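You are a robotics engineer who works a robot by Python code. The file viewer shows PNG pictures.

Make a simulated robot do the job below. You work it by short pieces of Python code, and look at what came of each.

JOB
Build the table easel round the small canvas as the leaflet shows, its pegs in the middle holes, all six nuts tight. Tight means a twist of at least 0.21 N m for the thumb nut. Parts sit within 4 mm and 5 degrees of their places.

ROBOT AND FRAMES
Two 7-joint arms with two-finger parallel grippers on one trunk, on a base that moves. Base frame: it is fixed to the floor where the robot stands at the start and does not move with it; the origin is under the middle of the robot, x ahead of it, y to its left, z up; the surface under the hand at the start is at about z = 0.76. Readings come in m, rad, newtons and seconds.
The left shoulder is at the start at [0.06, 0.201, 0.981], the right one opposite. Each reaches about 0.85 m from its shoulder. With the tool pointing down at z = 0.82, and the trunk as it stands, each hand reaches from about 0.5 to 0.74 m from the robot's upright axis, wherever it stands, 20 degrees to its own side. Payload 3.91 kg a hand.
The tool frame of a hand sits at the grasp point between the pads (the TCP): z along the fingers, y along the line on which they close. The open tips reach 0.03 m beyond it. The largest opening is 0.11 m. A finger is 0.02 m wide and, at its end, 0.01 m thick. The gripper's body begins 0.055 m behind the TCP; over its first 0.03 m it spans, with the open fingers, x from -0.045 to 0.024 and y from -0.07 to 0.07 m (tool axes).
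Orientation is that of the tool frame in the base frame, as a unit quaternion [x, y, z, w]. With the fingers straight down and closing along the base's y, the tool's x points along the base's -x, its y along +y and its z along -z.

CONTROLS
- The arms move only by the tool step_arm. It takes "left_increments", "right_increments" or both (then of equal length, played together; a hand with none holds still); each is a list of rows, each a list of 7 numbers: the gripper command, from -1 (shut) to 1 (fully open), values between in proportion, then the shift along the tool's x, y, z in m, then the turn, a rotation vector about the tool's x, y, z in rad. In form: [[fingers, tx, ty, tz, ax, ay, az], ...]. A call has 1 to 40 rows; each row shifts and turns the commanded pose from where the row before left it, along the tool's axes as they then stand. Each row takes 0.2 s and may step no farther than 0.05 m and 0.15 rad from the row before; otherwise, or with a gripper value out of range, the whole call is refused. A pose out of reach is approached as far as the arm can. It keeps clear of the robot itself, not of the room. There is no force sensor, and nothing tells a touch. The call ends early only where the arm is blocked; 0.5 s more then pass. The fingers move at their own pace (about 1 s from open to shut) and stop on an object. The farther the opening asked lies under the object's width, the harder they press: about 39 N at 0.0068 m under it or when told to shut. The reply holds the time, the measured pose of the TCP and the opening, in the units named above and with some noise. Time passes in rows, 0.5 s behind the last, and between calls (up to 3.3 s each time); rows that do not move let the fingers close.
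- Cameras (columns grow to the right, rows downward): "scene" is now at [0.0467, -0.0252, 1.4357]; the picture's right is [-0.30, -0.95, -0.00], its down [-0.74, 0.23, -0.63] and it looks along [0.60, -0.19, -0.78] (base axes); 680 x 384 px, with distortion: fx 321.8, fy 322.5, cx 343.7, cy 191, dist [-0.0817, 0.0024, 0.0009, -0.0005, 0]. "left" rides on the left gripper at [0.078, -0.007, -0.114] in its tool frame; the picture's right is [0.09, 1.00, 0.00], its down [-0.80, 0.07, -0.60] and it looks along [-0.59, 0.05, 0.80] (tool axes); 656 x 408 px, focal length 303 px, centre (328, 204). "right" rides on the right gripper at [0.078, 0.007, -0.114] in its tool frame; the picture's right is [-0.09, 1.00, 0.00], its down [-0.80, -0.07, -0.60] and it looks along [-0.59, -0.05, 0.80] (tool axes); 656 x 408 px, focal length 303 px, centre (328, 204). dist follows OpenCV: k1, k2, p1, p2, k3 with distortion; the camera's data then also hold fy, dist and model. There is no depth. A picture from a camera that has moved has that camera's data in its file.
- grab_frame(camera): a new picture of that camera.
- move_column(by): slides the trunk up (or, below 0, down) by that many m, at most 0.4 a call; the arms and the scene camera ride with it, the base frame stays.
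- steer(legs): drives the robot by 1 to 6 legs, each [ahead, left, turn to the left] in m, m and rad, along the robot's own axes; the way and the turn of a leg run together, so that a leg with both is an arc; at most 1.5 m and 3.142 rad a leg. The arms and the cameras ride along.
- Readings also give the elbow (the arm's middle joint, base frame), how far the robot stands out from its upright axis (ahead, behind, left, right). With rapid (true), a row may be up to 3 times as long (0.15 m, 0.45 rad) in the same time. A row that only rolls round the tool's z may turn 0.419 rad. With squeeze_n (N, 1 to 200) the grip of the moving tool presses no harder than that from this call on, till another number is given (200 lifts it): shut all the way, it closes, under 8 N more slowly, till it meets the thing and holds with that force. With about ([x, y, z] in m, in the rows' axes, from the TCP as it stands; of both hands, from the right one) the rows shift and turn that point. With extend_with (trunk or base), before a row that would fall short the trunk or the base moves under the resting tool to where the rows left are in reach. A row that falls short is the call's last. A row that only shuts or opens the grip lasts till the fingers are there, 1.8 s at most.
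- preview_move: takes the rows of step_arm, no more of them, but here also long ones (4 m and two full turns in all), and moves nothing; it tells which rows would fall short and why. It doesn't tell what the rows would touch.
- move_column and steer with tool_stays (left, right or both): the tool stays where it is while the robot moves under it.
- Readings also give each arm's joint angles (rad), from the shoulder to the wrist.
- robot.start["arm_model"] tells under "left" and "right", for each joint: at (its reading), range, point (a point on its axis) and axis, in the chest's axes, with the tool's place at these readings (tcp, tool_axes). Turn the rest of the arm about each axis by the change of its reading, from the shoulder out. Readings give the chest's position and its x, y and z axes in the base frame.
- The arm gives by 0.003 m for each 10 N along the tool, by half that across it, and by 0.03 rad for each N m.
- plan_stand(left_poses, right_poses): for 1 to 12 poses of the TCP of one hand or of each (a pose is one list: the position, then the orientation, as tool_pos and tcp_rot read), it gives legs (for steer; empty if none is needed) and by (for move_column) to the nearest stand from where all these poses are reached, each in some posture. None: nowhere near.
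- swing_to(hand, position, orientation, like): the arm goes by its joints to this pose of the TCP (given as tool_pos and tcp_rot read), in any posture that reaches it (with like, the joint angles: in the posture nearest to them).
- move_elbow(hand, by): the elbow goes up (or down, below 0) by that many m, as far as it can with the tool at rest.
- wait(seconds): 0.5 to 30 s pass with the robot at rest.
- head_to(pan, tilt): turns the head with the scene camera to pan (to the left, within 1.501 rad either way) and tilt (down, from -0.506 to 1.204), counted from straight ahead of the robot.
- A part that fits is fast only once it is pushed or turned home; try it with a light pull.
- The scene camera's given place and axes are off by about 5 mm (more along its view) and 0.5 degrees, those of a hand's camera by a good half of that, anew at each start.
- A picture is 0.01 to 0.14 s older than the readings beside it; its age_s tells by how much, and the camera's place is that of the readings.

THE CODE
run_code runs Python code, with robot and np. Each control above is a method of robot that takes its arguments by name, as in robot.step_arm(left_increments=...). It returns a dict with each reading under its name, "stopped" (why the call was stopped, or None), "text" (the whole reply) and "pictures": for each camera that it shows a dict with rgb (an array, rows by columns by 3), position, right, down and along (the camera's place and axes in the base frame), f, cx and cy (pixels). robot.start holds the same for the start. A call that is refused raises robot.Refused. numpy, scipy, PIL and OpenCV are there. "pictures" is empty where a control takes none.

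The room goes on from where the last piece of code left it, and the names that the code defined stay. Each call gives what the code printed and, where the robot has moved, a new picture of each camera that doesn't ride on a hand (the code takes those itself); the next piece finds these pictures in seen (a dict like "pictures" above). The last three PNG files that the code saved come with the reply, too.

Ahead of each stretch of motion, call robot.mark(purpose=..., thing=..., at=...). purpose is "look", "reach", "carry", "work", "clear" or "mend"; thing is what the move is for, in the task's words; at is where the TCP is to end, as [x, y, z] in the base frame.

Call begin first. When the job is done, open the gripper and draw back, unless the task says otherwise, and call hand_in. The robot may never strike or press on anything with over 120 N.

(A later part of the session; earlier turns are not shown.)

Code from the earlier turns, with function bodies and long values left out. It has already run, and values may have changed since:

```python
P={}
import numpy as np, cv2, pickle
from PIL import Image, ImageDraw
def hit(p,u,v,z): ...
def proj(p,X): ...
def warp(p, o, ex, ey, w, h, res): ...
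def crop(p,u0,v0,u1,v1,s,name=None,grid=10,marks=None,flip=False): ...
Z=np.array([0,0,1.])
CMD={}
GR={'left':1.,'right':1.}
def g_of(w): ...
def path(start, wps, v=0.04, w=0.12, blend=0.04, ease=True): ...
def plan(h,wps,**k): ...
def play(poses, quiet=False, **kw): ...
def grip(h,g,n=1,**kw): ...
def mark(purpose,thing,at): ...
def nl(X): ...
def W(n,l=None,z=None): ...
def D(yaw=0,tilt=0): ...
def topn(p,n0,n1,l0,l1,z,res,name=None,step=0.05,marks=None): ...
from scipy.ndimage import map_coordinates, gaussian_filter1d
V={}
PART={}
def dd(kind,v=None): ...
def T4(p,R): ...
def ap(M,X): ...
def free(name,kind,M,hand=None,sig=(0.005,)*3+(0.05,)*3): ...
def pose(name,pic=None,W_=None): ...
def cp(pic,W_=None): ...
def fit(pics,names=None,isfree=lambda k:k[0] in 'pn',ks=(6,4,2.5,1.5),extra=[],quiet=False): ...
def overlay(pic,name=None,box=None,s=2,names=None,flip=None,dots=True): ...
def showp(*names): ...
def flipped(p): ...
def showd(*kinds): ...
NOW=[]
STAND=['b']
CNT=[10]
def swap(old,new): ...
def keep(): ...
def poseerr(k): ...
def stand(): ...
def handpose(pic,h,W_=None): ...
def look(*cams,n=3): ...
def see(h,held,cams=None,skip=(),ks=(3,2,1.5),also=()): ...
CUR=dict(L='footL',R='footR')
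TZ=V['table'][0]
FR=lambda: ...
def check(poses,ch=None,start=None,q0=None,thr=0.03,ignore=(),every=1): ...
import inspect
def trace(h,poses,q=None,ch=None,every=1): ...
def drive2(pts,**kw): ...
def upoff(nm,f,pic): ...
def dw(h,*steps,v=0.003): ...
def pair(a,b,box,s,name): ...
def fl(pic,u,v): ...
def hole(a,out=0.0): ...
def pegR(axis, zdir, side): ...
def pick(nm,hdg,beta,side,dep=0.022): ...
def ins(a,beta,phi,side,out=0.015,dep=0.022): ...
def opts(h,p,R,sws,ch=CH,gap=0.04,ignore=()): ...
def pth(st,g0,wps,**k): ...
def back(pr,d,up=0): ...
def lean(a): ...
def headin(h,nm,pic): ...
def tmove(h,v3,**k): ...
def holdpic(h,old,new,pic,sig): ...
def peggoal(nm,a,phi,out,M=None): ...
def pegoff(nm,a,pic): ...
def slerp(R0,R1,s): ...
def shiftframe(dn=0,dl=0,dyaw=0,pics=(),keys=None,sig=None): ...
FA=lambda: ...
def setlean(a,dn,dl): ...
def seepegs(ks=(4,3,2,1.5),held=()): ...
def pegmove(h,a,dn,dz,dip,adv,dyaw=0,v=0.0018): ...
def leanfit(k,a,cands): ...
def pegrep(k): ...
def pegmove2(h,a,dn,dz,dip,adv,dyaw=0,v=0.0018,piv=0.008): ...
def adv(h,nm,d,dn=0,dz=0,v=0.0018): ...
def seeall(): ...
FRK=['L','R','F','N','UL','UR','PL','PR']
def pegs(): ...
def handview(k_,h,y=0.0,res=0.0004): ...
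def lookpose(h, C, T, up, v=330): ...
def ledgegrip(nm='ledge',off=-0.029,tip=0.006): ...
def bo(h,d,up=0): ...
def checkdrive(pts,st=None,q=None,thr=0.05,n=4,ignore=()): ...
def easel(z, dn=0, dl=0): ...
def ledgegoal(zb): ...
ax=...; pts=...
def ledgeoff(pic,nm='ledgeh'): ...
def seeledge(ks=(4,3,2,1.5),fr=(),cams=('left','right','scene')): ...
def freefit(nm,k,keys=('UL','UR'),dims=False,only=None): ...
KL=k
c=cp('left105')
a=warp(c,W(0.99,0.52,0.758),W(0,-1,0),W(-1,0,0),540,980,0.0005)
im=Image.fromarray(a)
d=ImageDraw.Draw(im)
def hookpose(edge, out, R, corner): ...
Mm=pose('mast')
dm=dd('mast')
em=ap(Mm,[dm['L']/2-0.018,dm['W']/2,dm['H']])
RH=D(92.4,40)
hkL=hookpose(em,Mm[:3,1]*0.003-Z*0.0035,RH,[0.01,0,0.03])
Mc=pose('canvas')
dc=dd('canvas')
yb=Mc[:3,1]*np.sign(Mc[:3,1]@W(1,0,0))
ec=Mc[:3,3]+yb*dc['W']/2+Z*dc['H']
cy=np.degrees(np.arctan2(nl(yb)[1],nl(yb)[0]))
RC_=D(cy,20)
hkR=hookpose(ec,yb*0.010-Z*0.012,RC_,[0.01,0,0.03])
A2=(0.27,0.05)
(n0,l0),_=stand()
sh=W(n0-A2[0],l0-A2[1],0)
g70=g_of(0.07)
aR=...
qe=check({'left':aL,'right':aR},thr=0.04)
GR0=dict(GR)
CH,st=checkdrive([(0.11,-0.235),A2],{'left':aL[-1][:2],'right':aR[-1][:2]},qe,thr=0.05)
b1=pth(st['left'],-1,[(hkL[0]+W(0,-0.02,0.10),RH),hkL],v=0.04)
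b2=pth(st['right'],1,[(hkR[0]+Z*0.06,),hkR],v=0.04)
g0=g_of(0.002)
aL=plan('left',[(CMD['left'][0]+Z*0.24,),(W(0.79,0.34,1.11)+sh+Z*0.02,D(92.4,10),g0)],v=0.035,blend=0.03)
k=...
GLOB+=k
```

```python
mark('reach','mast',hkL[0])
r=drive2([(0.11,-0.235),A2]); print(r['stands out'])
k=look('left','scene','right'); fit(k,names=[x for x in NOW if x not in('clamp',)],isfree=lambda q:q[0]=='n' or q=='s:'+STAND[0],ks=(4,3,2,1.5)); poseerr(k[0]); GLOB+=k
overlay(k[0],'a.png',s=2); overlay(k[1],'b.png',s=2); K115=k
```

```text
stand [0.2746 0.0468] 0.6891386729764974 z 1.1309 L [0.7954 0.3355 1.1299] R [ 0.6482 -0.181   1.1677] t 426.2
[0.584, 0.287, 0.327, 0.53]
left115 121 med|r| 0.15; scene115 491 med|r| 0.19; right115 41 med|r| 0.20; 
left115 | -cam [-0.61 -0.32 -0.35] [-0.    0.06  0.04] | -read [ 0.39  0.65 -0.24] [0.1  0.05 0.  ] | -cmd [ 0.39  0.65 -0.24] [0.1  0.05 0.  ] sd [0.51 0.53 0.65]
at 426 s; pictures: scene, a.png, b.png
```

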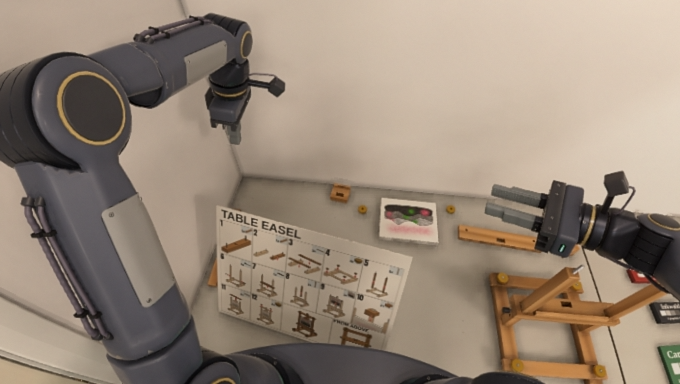

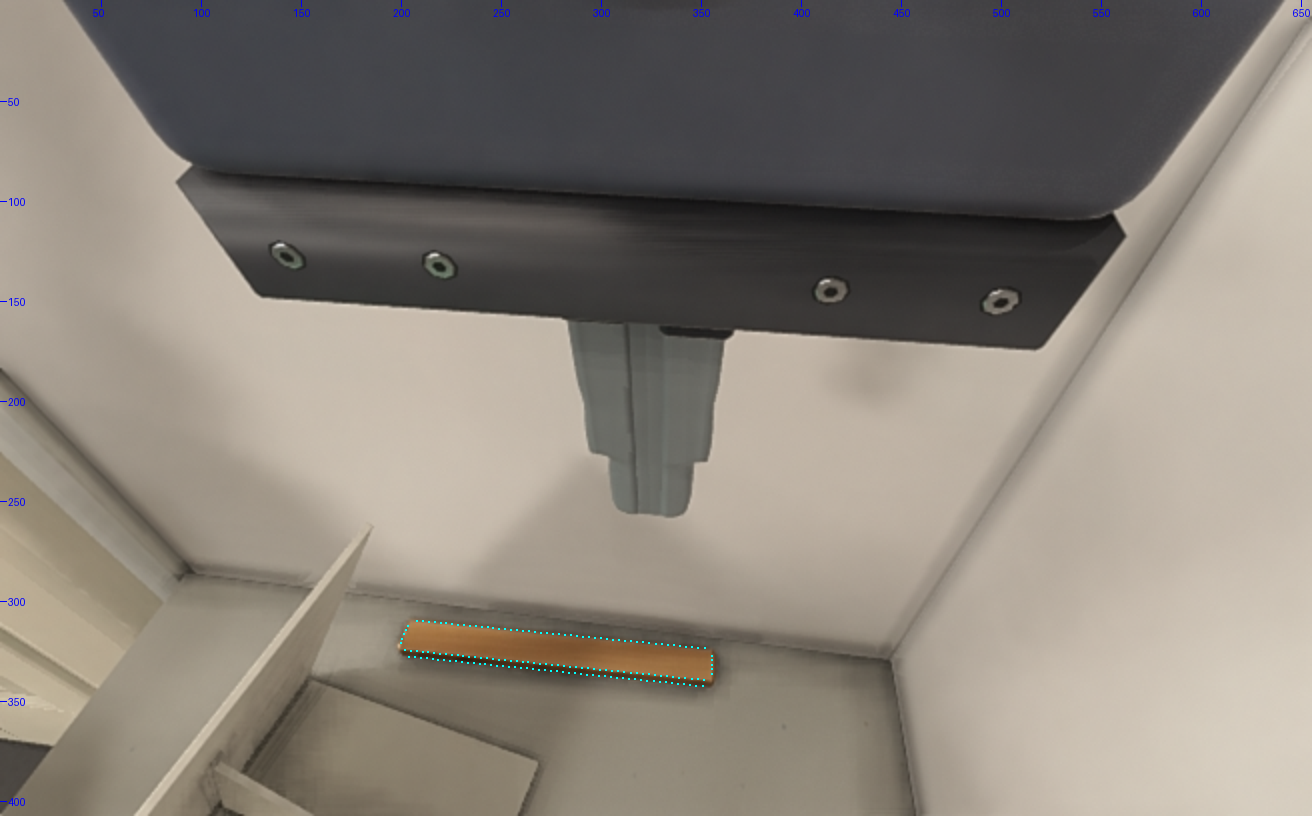

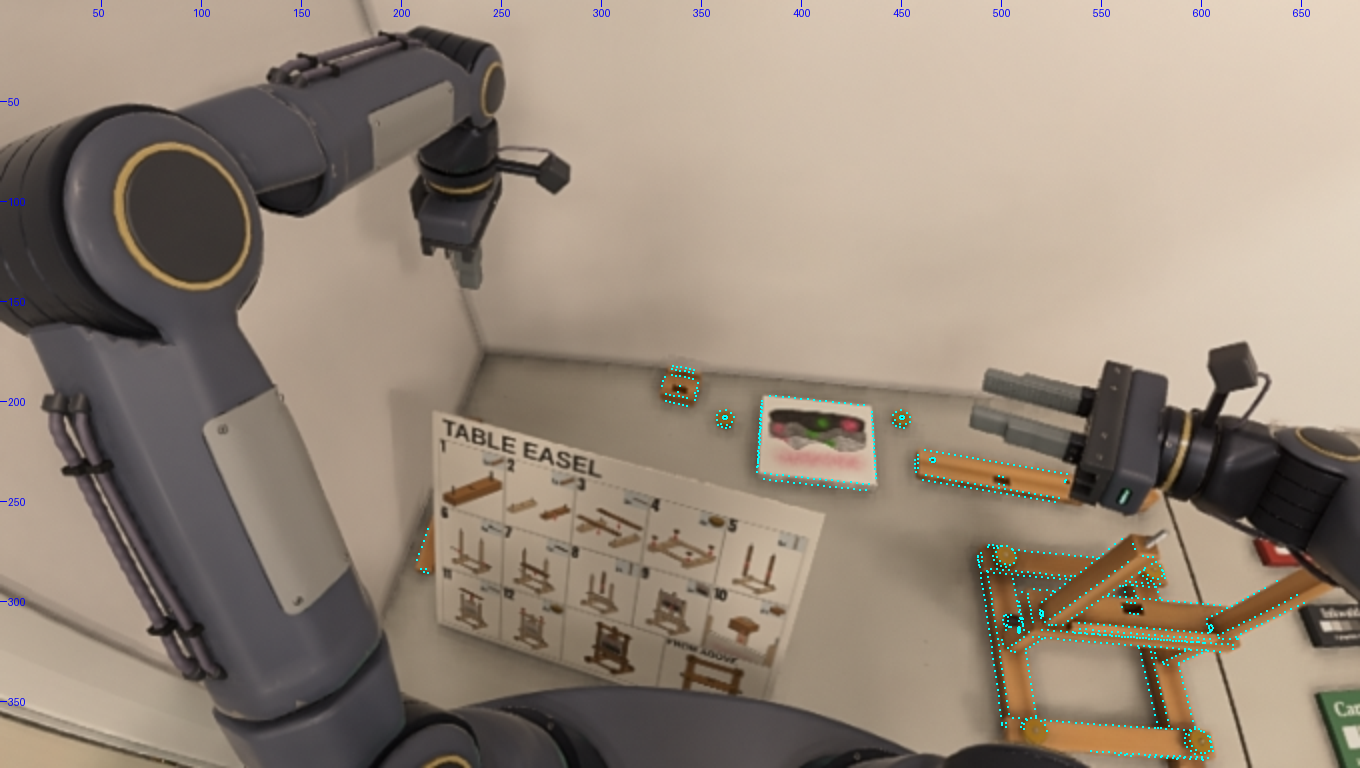

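```python
fit(['left105','left115','scene115'],names=['mast'],isfree=lambda q:q in('p:mast','d:mast'),ks=(2,1.5)); showp('mast'); showd('mast')
c=cp('left115'); a=warp(c,W(0.99,0.51,0.758),W(0,-1,0),W(-1,0,0),440,1000,0.00025); im=Image.fromarray(a); d=ImageDraw.Draw(im)
for l in np.arange(0.41,0.51,0.01): d.line([((0.51-l)/0.00025,0),((0.51-l)/0.00025,10)],fill=(0,0,255)); d.text(((0.51-l)/0.00025-10,12),'%.2f'%l,fill=(0,0,255))
for n in np.arange(0.75,0.99,0.05): d.text((2,(0.99-n)/0.00025-5),'%.2f'%n,fill=(0,0,255))
im.save('a.png')
# corner line of the two walls: darkest line in each picture
def cornerplane(pic,z0,z1,dirv):
    c=cp(pic); ss=np.linspace(-0.02,0.02,161); g=P[pic]['rgb'].astype(float).mean(2); prof=0
    for z in np.linspace(z0,z1,30):
        uv=proj(c,W(0.975,0.472,z)+ss[:,None]*dirv); v=map_coordinates(g,[uv[:,1],uv[:,0]],order=1); prof=prof+v/v.mean()
    return ss,prof/30
import matplotlib; matplotlib.use('Agg'); import matplotlib.pyplot as plt
fig,ax=plt.subplots(1,2,figsize=(13,5))
for pic,z0,z1 in (('left115',0.8,1.0),('left105',0.77,0.8),('scene115',0.77,0.85),('scene114',0.8,1.0),('right114',0.8,0.9),('scene105',0.78,0.9)):
    print(pic,nl(cp(pic)['position']))
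    ax[0].plot(*cornerplane(pic,z0,z1,W(0,1,0)),label=pic); ax[1].plot(*cornerplane(pic,z0,z1,W(1,0,0)),label=pic)
ax[0].legend(); ax[0].grid(); ax[1].grid(); fig.savefig('b.png')
```

```text
left105 79 med|r| 0.12; left115 122 med|r| 0.11; scene115 4 med|r| 0.16; 
mast [0.7114 0.4323 0.7579] ypr [2.33 0.   0.  ] sd [0.4 0.3 2.3]
mast L=241.6 W=24.0 H=11.4
Traceback (most recent call last):
  File "code166", line 12, in <module>
    import matplotlib; matplotlib.use('Agg'); import matplotlib.pyplot as plt
    ^^^^^^^^^^^^^^^^^
ModuleNotFoundError: No module named 'matplotlib'
at 426 s; pictures: a.png
```

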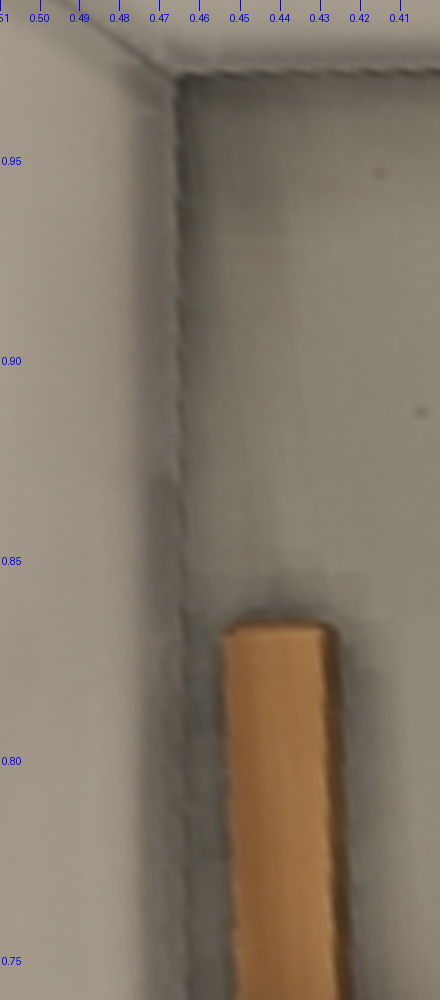

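```python
def cornerprof(pic,z0,z1):
    c=cp(pic); d=W(0.975,0.47,0)-c['position']; d[2]=0; d/=np.linalg.norm(d); u=np.cross(Z,d); ss=np.linspace(-0.03,0.03,241); g=P[pic]['rgb'].astype(float).mean(2); prof=0
    for z in np.linspace(z0,z1,40):
        uv=proj(c,W(0.975,0.47,z)+ss[:,None]*u); v=map_coordinates(g,[uv[:,1],uv[:,0]],order=1); prof=prof+v/v.mean()
    return ss,prof/40,nl(u)[:2]
im=Image.new('RGB',(1200,700),'white'); d=ImageDraw.Draw(im); cols=['red','green','blue','orange','purple','black']
for i,(pic,z0,z1) in enumerate((('left115',0.8,0.95),('scene115',0.77,0.85),('scene114',0.8,1.0),('scene105',0.78,0.86),('right114',0.8,0.88),('left92',0.8,0.9))):
    ss,pf,u=cornerprof(pic,z0,z1); print(pic,nl(cp(pic)['position']),u.round(3),'min at',ss[pf.argmin()])
    d.line([(600+s*20000,100+i*100-(p-1)*400) for s,p in zip(ss,pf)],fill=cols[i]); d.text((5,60+i*100),pic,fill=cols[i])
for s in np.arange(-0.03,0.031,0.005): d.line([(600+s*20000,0),(600+s*20000,700)],fill=(220,220,220)); d.text((602+s*20000,2),'%.0f'%(s*1000),fill='black')
im.save('a.png')
crop(flipped(P['left115']),400,260,500,360,9,'b.png'); crop(flipped(P['left115']),40,250,140,330,10,'c.png')
```

```text
left115 [0.8087 0.2351 1.2293] [-0.816  0.578] min at 0.0017500000000000016
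scene115 [0.3217 0.0518 1.5811] [-0.539  0.842] min at 0.0015000000000000013
scene114 [ 0.1459 -0.4495  1.5814] [-0.743  0.67 ] min at 0.03
scene105 [ 0.2975 -0.1501  1.5815] [-0.675  0.738] min at 0.0017500000000000016
right114 [ 0.4409 -0.7747  1.2712] [-0.919  0.394] min at 0.0017500000000000016
code167:4: RuntimeWarning: invalid value encountered in divide
  uv=proj(c,W(0.975,0.47,z)+ss[:,None]*u); v=map_coordinates(g,[uv[:,1],uv[:,0]],order=1); prof=prof+v/v.mean()
left92 [ 0.5386 -0.4366  0.8968] [-0.901  0.434] min at -0.03
at 426 s; pictures: a.png, b.png, c.png
```

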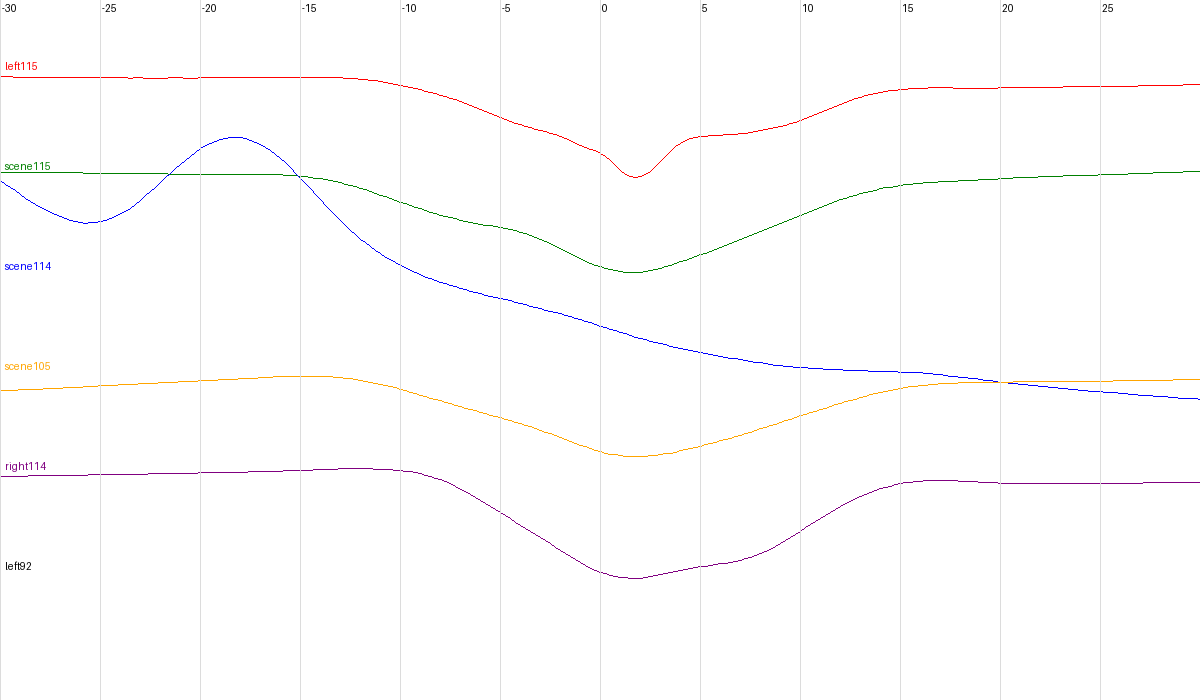

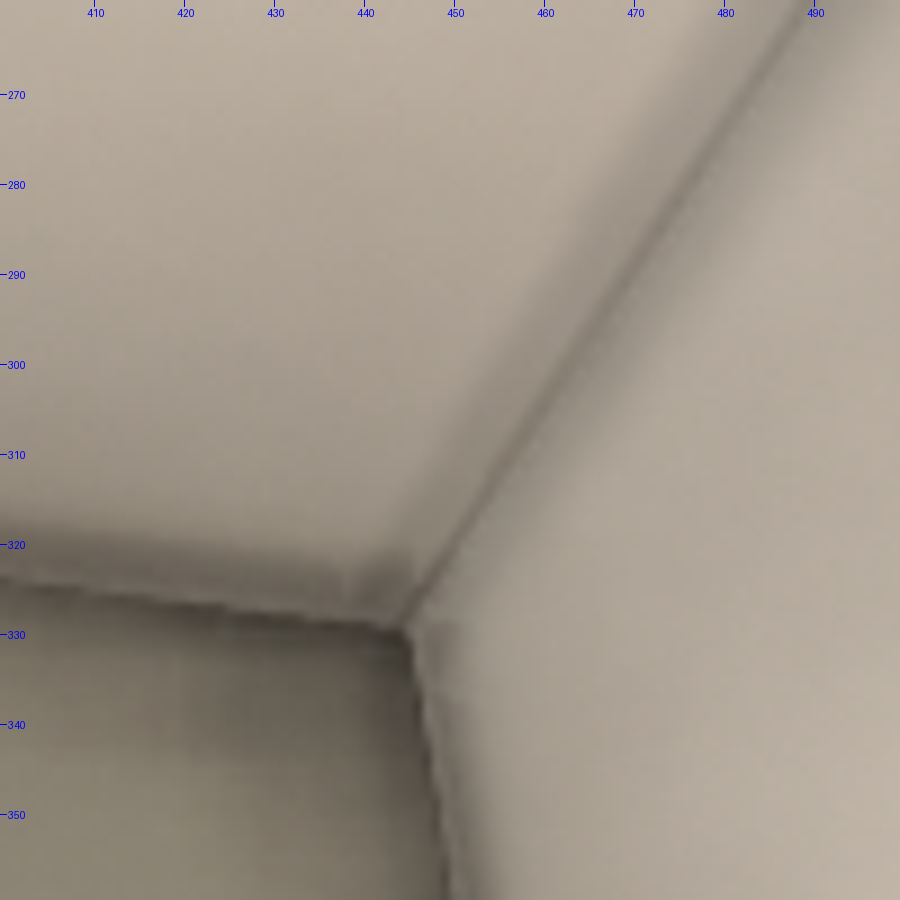

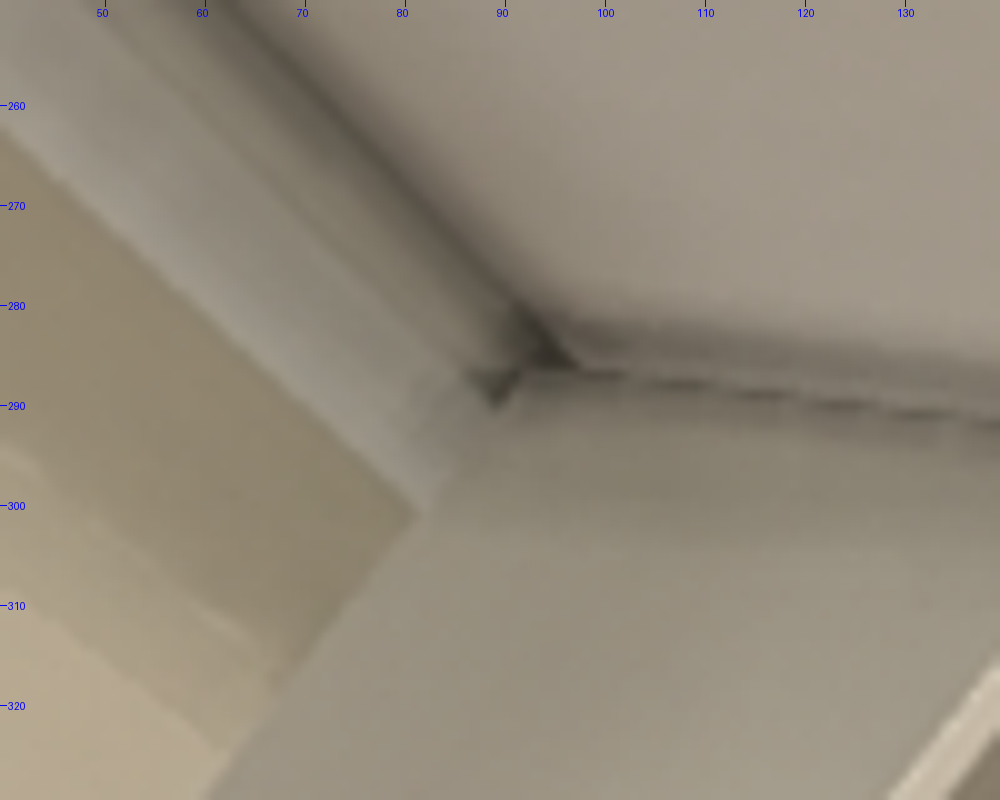

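```python
Mm=pose('mast'); dm=dd('mast'); em=ap(Mm,[dm['L']/2-0.018,dm['W']/2,dm['H']]); print('mast edge',nl(em))
RH=D(91.5,45); hkL=hookpose(em,Mm[:3,1]*0.003-Z*0.0035,RH,[0.01,0,0.03])
hvL=(hkL[0]+W(0,-0.010,0.025),RH)
b1=plan('left',[(hkL[0]+W(0,-0.045,0.12),RH),hvL],v=0.04)
hvR=(hkR[0]+W(0,0,0.045),RC_)
b2=plan('right',[(W(0.80,-0.14,1.08),slerp(CMD['right'][1],RC_,0.6),1),(hkR[0]+W(-0.01,0,0.13),RC_),hvR],v=0.04)
q2=check({'left':b1,'right':b2},thr=0.06); trace('left',b1,every=3); trace('right',b2,every=4)
```

```text
mast edge [0.8137 0.4485 0.7693]
rows 24 ik err 0.0000 {'left': ([-0.15, 1.32, -0.54, 1.31, -0.92, 0.81, 2.33], [0.65, 0.24, 1.23]), 'right': ([0.2, 1.28, 0.46, 1.15, -1.3, 0.75, 0.83], [0.65, -0.24, 1.2])}
   l-leftwall 13@9; r-backwall 18@23; l.finger-mast 21@9; l-table 32@9; r.finger-canvas 34@23; r-table 50@23; r.body-upL_75 58@2; r.wrist-upL_75 59@0
  0 [-0.21  0.55 -0.25  1.37 -0.46  1.27  1.75] 14 0.0000 [0.5  0.32 1.41]
  3 [-0.26  0.79 -0.38  1.48 -0.71  1.04  1.99] 5 0.0000 [0.56 0.28 1.38]
  6 [-0.27  1.13 -0.52  1.42 -0.88  0.92  2.26] -7 0.0000 [0.63 0.23 1.29]
  9 [-0.15  1.32 -0.54  1.31 -0.92  0.81  2.33] -11 0.0000 [0.65 0.24 1.23]
  0 [1.8  0.54 1.5  2.07 0.57 0.96 1.16] -52 0.0000 [ 0.3  -0.41  1.35]
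  4 [1.35 0.57 1.26 1.85 0.24 1.   1.11] -53 0.0000 [ 0.38 -0.42  1.34]
  8 [ 0.99  0.64  1.08  1.66 -0.11  1.05  1.05] -55 0.0000 [ 0.45 -0.4   1.33]
  12 [ 0.7   0.72  0.94  1.51 -0.45  1.08  0.95] -55 0.0000 [ 0.51 -0.37  1.32]
  16 [ 0.43  0.89  0.75  1.4  -0.83  0.99  0.86] -53 0.0000 [ 0.58 -0.32  1.29]
  20 [ 0.2   1.09  0.55  1.27 -1.2   0.86  0.8 ] -47 0.0000 [ 0.63 -0.26  1.26]
  23 [ 0.2   1.28  0.46  1.15 -1.3   0.75  0.83] -46 0.0000 [ 0.65 -0.24  1.2 ]
at 426 s; pictures: none, as the robot has not moved
```

```python
mark('reach','mast',hkL[0]); play({'left':b1,'right':b2})
k=see('left',None,cams=('left','right','scene'),skip=('clamp',),ks=(4,3,2,1.5)); poseerr(k[1])
cl=ap(handpose(k[0],'left'),[0.01,0,0.03]); print('left corner - mast edge',nl(cl-em)*1000)
for s in(-1,1): print('right corner - canvas edge',nl(ap(handpose(k[1],'right'),[0.01,s*0.06,0.03])-ec)*1000)
overlay(k[0],'a.png',box=(150,170,500,408),s=4); overlay(k[1],'b.png',s=2)
```

```text
left pos [0.9128 0.1003 0.8188] err mm [-1.1  1.  -0.3] rot err deg [-0.02 -0.07 -0.04] gap 0.0 q [-0.16  1.32 -0.56  1.32 -0.91  0.79  2.33] t 431.5
right pos [ 0.8409 -0.4241  0.8394] err mm [-0.6 -1.2 -1.1] rot err deg [ 0.28 -0.11 -0.13] gap 0.1097 q [ 0.2   1.28  0.47  1.16 -1.31  0.74  0.83] t 431.5
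left116 278 med|r| 0.18; right116 241 med|r| 0.19; scene116 191 med|r| 0.19; 
left116 | -cam [-1.12 -0.83 -1.55] [0.   0.03 0.  ] | -read [-0.78  0.35 -0.75] [0.07 0.   0.09] | -cmd [-2.18  0.82 -1.04] [ 0.08 -0.07  0.06] sd [0.2  0.14 0.62]
right116 | -cam [ 0.49 -0.7   1.34] [ 0.06  0.02 -0.02] | -read [ 0.12 -0.48  0.66] [-0.03  0.08 -0.11] | -cmd [-0.   -1.81 -0.46] [ 0.27  0.08 -0.24] sd [0.13 0.15 0.14]
left corner - mast edge [-2.2786 -6.1432 20.4805]
right corner - canvas edge [  9.724  -61.6657  32.2578]
right corner - canvas edge [10.1887 58.3321 32.8169]
at 431 s; pictures: scene, a.png, b.png
```

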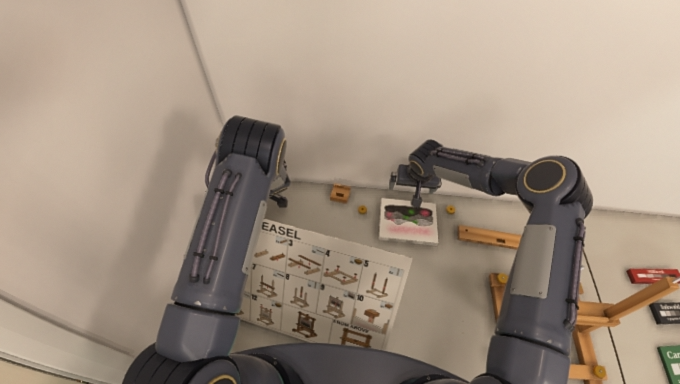

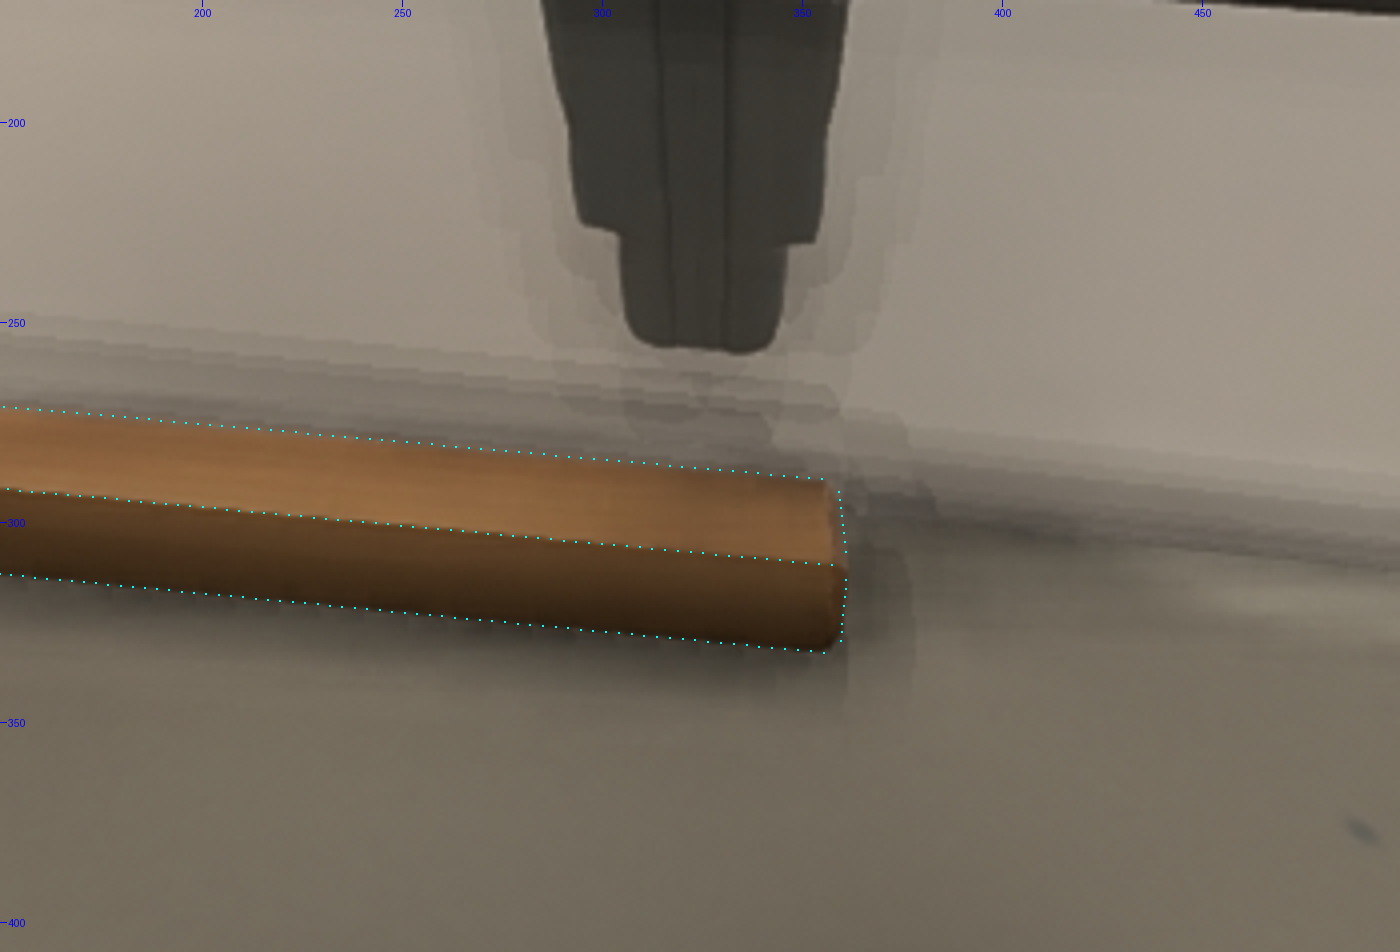

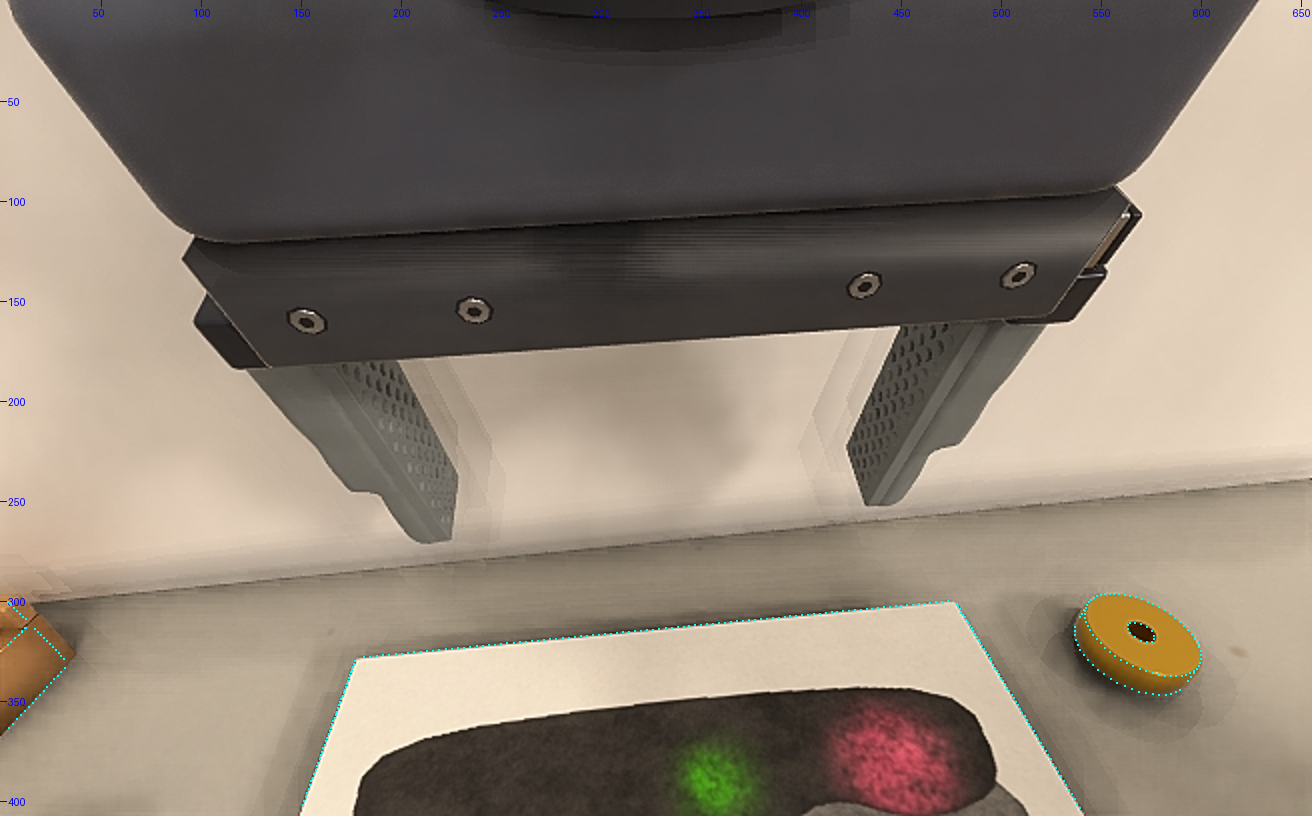

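```python
p,R=CMD['left']
a=plan('left',[(p+W(2,9.0,-14)/1000,),(p+W(2,9.2,-23.6)/1000,)],v=0.004,ease=False)
b=path((a[-1][0],R,GR['left']),[(a[-1][0]+W(0,-8,-1.5)/1000,R,GR['left']),(a[-1][0]+W(-1,-25,-3)/1000,R,GR['left']),(a[-1][0]+W(-7,-56,-3)/1000,R,GR['left'])],v=0.006,ease=False)
mark('work','mast',b[-1][0])
play({'left':a+b,'right':dw('right',(0,1.5,-44.3),v=0.008)})
k=look('left','right','scene'); K117=k
overlay(k[0],'a.png',s=2); overlay(k[1],'b.png',s=2)
```

```text
left pos [0.8938 0.057  0.7937] err mm [ 1.7 -0.6  1.2] rot err deg [-0.02 -0.07 -0.04] gap 0.0 q [-0.22  1.4  -0.52  1.3  -0.89  0.84  2.41] t 435.3
right pos [ 0.842  -0.4238  0.7943] err mm [-0.1 -2.3 -1.9] rot err deg [ 0.19  0.02 -0.15] gap 0.1097 q [ 0.2   1.37  0.42  1.1  -1.33  0.69  0.85] t 435.3
at 435 s; pictures: scene, a.png, b.png
```

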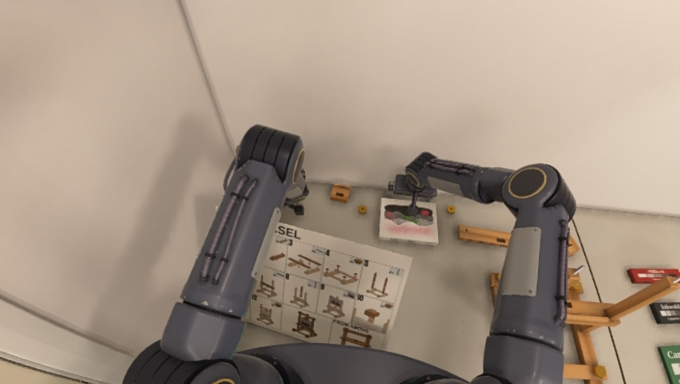

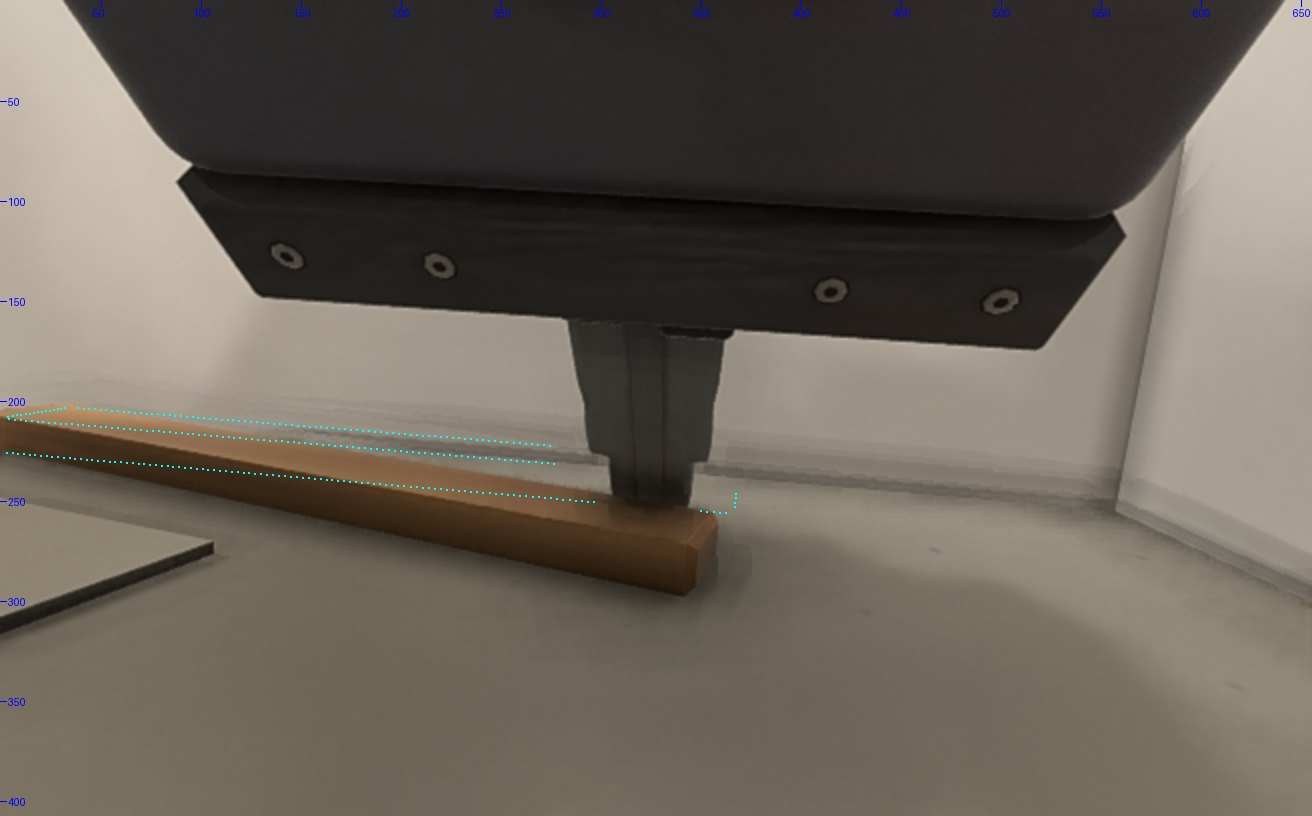

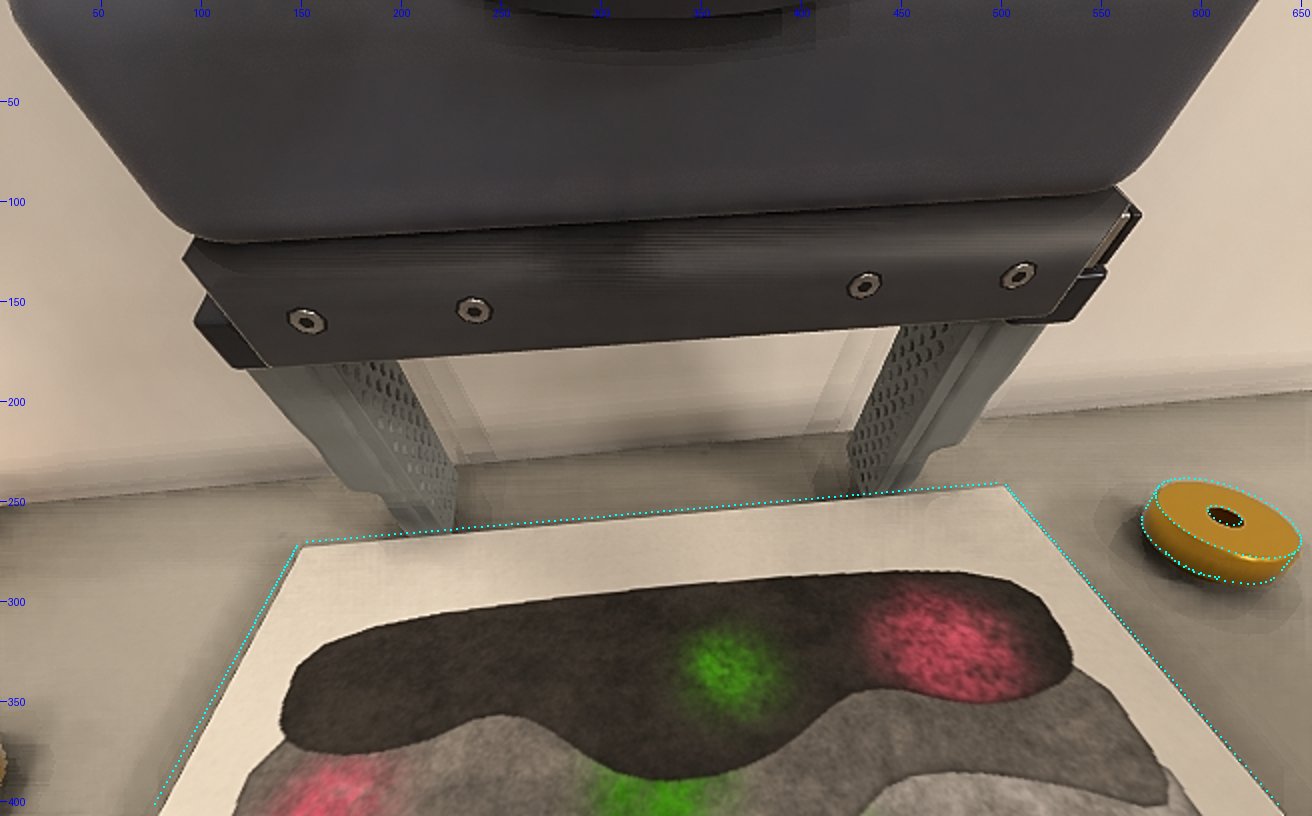

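```python
import inspect, time
print(NOW); print(CUR); print(CNT)
print({h:(nl(CMD[h][0]),GR[h]) for h in CMD}, stand())
k=look('left','right','scene'); print(k)
for i,kk in enumerate(k):
    im=overlay(kk,'a%d.png'%i,s=2)
print(V['p:mast'],PART['mast'])
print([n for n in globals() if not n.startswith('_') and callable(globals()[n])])
```

```text
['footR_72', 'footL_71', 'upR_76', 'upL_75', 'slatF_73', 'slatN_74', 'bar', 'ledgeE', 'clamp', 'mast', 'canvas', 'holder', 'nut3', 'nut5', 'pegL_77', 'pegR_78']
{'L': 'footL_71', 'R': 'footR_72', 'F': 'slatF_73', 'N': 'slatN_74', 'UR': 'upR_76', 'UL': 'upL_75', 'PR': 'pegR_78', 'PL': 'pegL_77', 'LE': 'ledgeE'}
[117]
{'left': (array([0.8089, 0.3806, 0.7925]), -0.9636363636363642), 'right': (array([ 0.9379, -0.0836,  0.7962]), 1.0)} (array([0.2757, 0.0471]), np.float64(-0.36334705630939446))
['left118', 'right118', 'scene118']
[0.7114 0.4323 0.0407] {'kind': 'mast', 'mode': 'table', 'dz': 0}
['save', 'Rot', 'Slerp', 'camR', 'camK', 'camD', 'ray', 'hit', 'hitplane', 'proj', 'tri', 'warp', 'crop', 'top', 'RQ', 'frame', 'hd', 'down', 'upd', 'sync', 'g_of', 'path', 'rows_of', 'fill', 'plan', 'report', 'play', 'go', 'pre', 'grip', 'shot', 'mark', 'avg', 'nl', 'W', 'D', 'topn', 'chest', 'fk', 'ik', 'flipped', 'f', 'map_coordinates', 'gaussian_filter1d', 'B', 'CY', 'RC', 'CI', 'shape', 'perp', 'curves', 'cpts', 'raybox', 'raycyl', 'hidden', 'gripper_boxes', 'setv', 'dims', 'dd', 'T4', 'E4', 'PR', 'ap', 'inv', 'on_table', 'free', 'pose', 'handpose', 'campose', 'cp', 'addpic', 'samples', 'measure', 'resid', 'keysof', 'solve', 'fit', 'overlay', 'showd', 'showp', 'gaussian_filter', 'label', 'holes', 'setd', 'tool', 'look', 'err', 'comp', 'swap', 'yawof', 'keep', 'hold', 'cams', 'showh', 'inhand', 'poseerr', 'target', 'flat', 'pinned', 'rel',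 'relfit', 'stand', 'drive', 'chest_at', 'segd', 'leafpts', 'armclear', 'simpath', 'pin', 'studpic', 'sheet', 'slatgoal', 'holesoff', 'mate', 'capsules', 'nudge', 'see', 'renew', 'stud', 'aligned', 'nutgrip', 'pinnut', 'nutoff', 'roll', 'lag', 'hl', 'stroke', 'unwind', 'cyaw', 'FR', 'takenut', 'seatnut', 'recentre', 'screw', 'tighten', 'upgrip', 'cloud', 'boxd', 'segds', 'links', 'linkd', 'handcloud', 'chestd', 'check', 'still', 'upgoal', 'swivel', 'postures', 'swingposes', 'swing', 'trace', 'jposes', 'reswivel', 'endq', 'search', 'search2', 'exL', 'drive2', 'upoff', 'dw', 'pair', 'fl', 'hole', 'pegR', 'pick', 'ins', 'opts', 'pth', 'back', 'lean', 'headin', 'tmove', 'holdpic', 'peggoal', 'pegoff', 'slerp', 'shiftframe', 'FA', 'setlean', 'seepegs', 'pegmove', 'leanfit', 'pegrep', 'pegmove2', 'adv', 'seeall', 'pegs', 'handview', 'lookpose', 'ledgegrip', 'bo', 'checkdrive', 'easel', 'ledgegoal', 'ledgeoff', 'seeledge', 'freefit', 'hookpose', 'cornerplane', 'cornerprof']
at 435 s; pictures: a0.png, a1.png, a2.png
```

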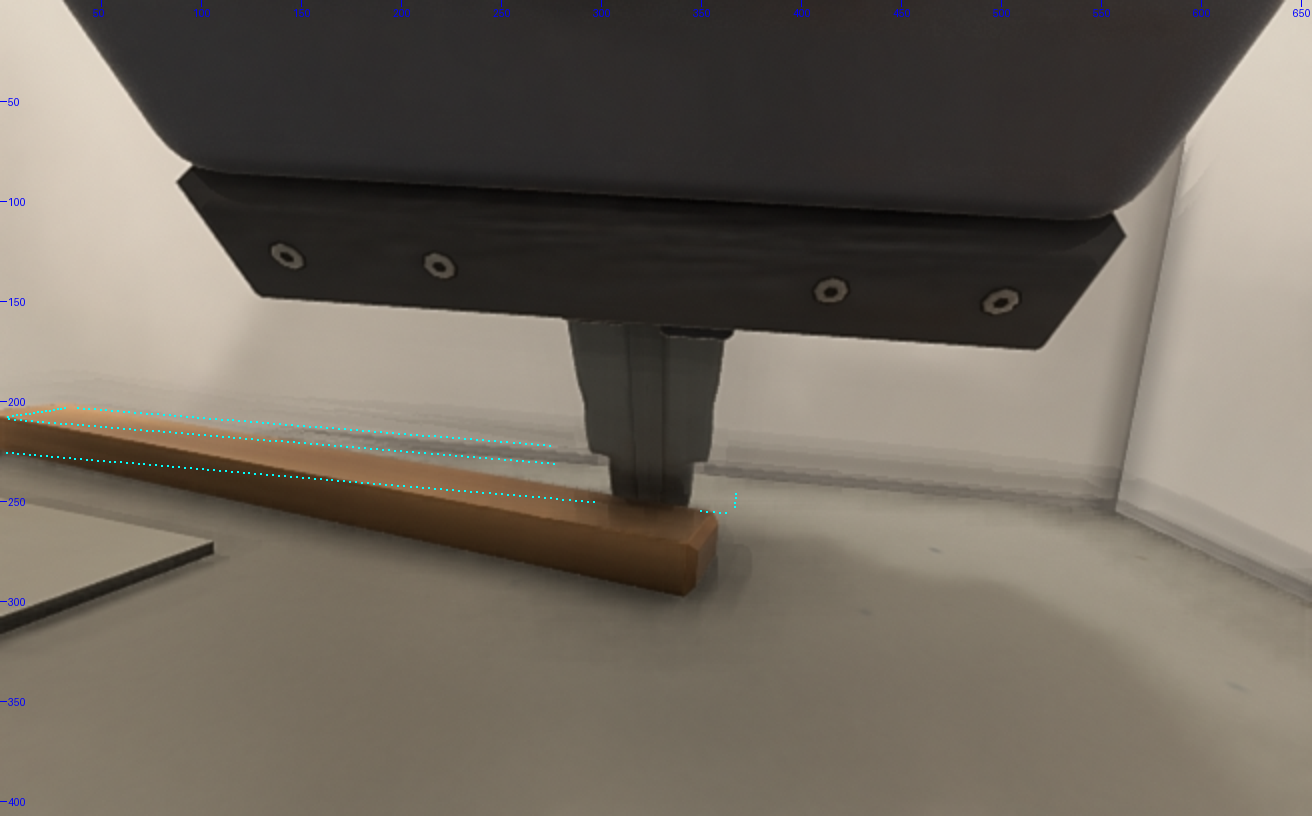

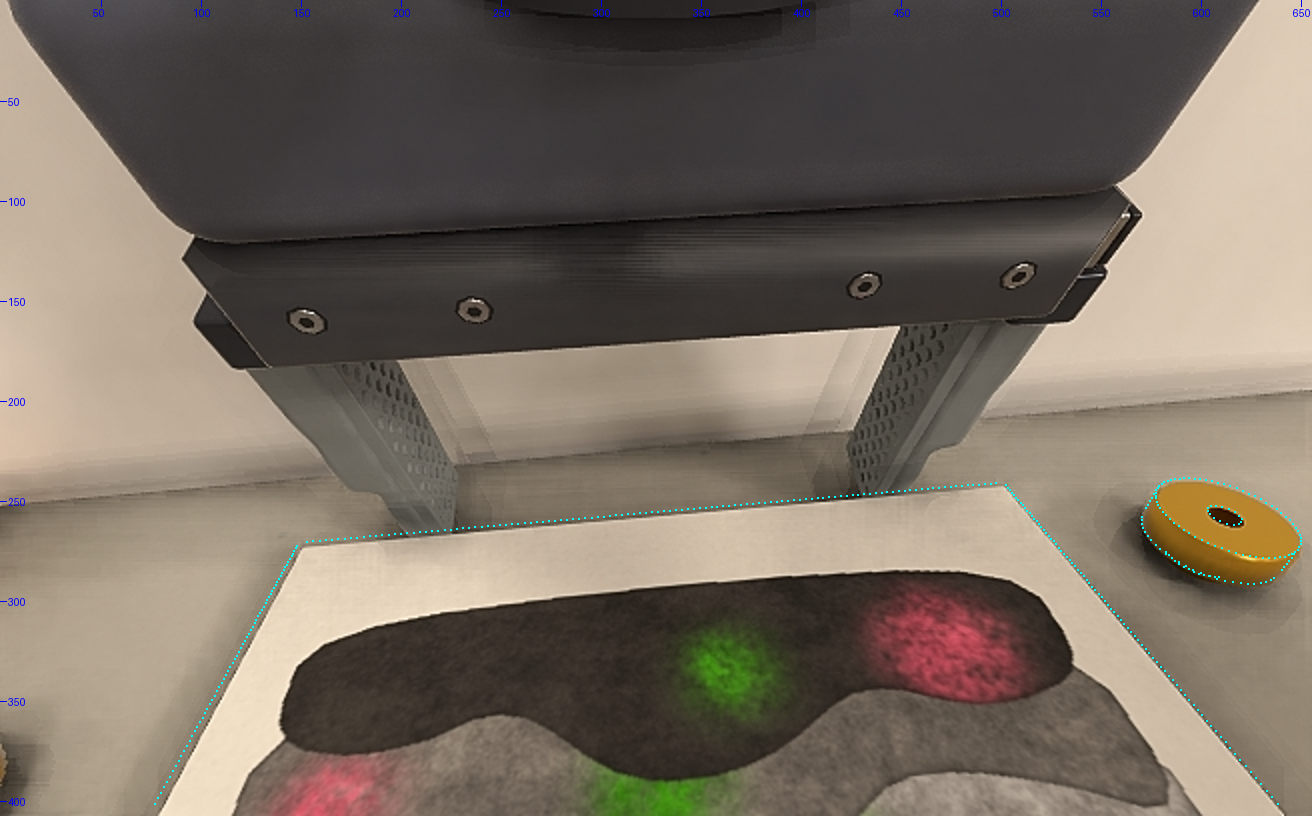

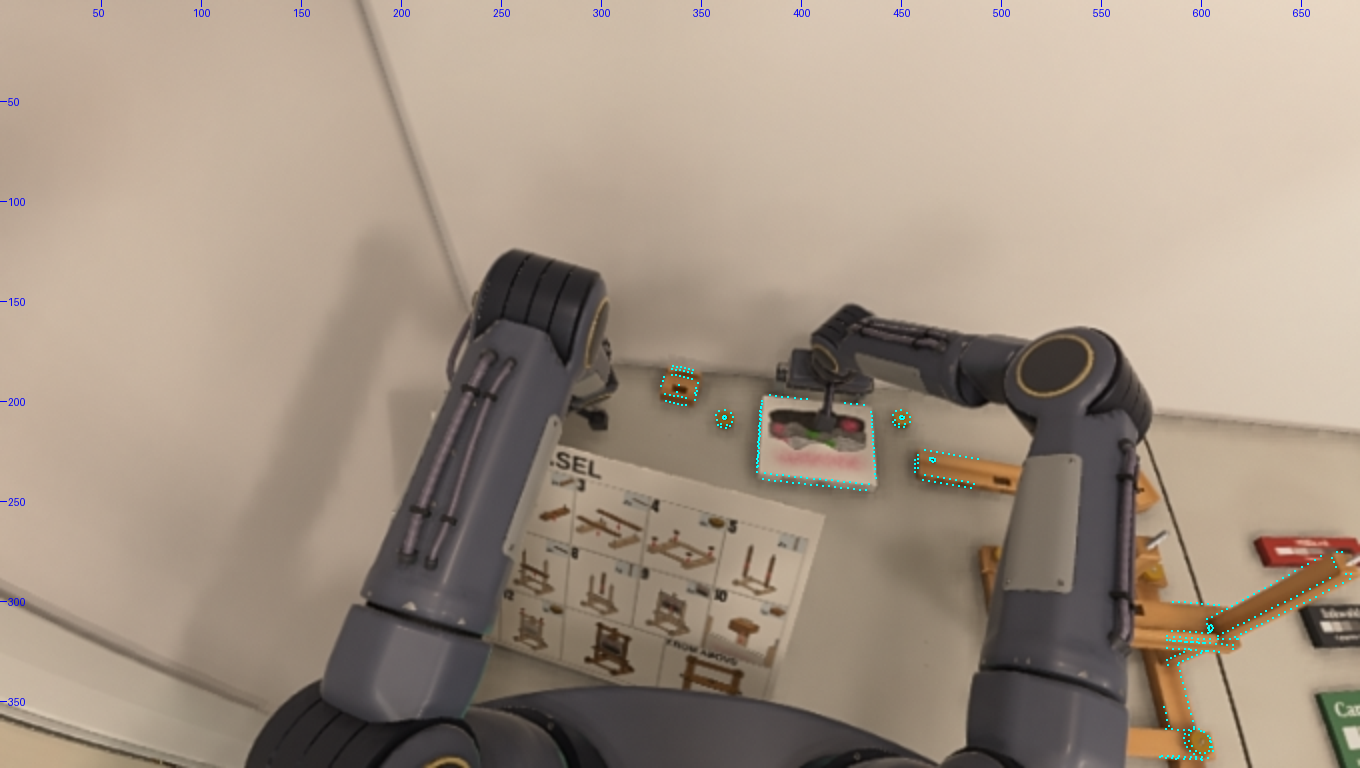

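```python
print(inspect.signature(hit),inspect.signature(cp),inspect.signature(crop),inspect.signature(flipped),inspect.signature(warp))
P=cp('left118')
for uv,z in [((346,272),TZ+0.0114),((343,297),TZ),((0,209),TZ+0.0114),((0,226),TZ),((358,256),TZ+0.0114)]:
    print(uv,nl(hit(P,*uv,z)))
print(dd('mast'))
```

```text
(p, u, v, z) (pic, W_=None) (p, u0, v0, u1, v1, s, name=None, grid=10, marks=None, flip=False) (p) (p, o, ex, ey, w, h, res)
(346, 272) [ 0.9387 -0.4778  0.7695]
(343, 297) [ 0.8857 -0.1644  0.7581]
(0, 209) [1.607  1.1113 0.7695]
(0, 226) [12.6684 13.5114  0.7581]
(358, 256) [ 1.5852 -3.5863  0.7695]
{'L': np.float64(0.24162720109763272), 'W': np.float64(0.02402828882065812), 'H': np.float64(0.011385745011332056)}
at 435 s; pictures: none, as the robot has not moved
```

```python
P=flipped(cp('left118'))
pts=[]
for uv,z in [((346,272),TZ+0.0114),((343,297),TZ),((0,209),TZ+0.0114),((0,226),TZ),((358,256),TZ+0.0114)]:
    x=nl(hit(P,*uv,z)); pts.append(x); print(uv,x)
```

```text
Traceback (most recent call last):
  File "code174", line 1, in <module>
    P=flipped(cp('left118'))
              ~~^^^^^^^^^^^
KeyError: 'left118'
at 435 s; pictures: none, as the robot has not moved
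```

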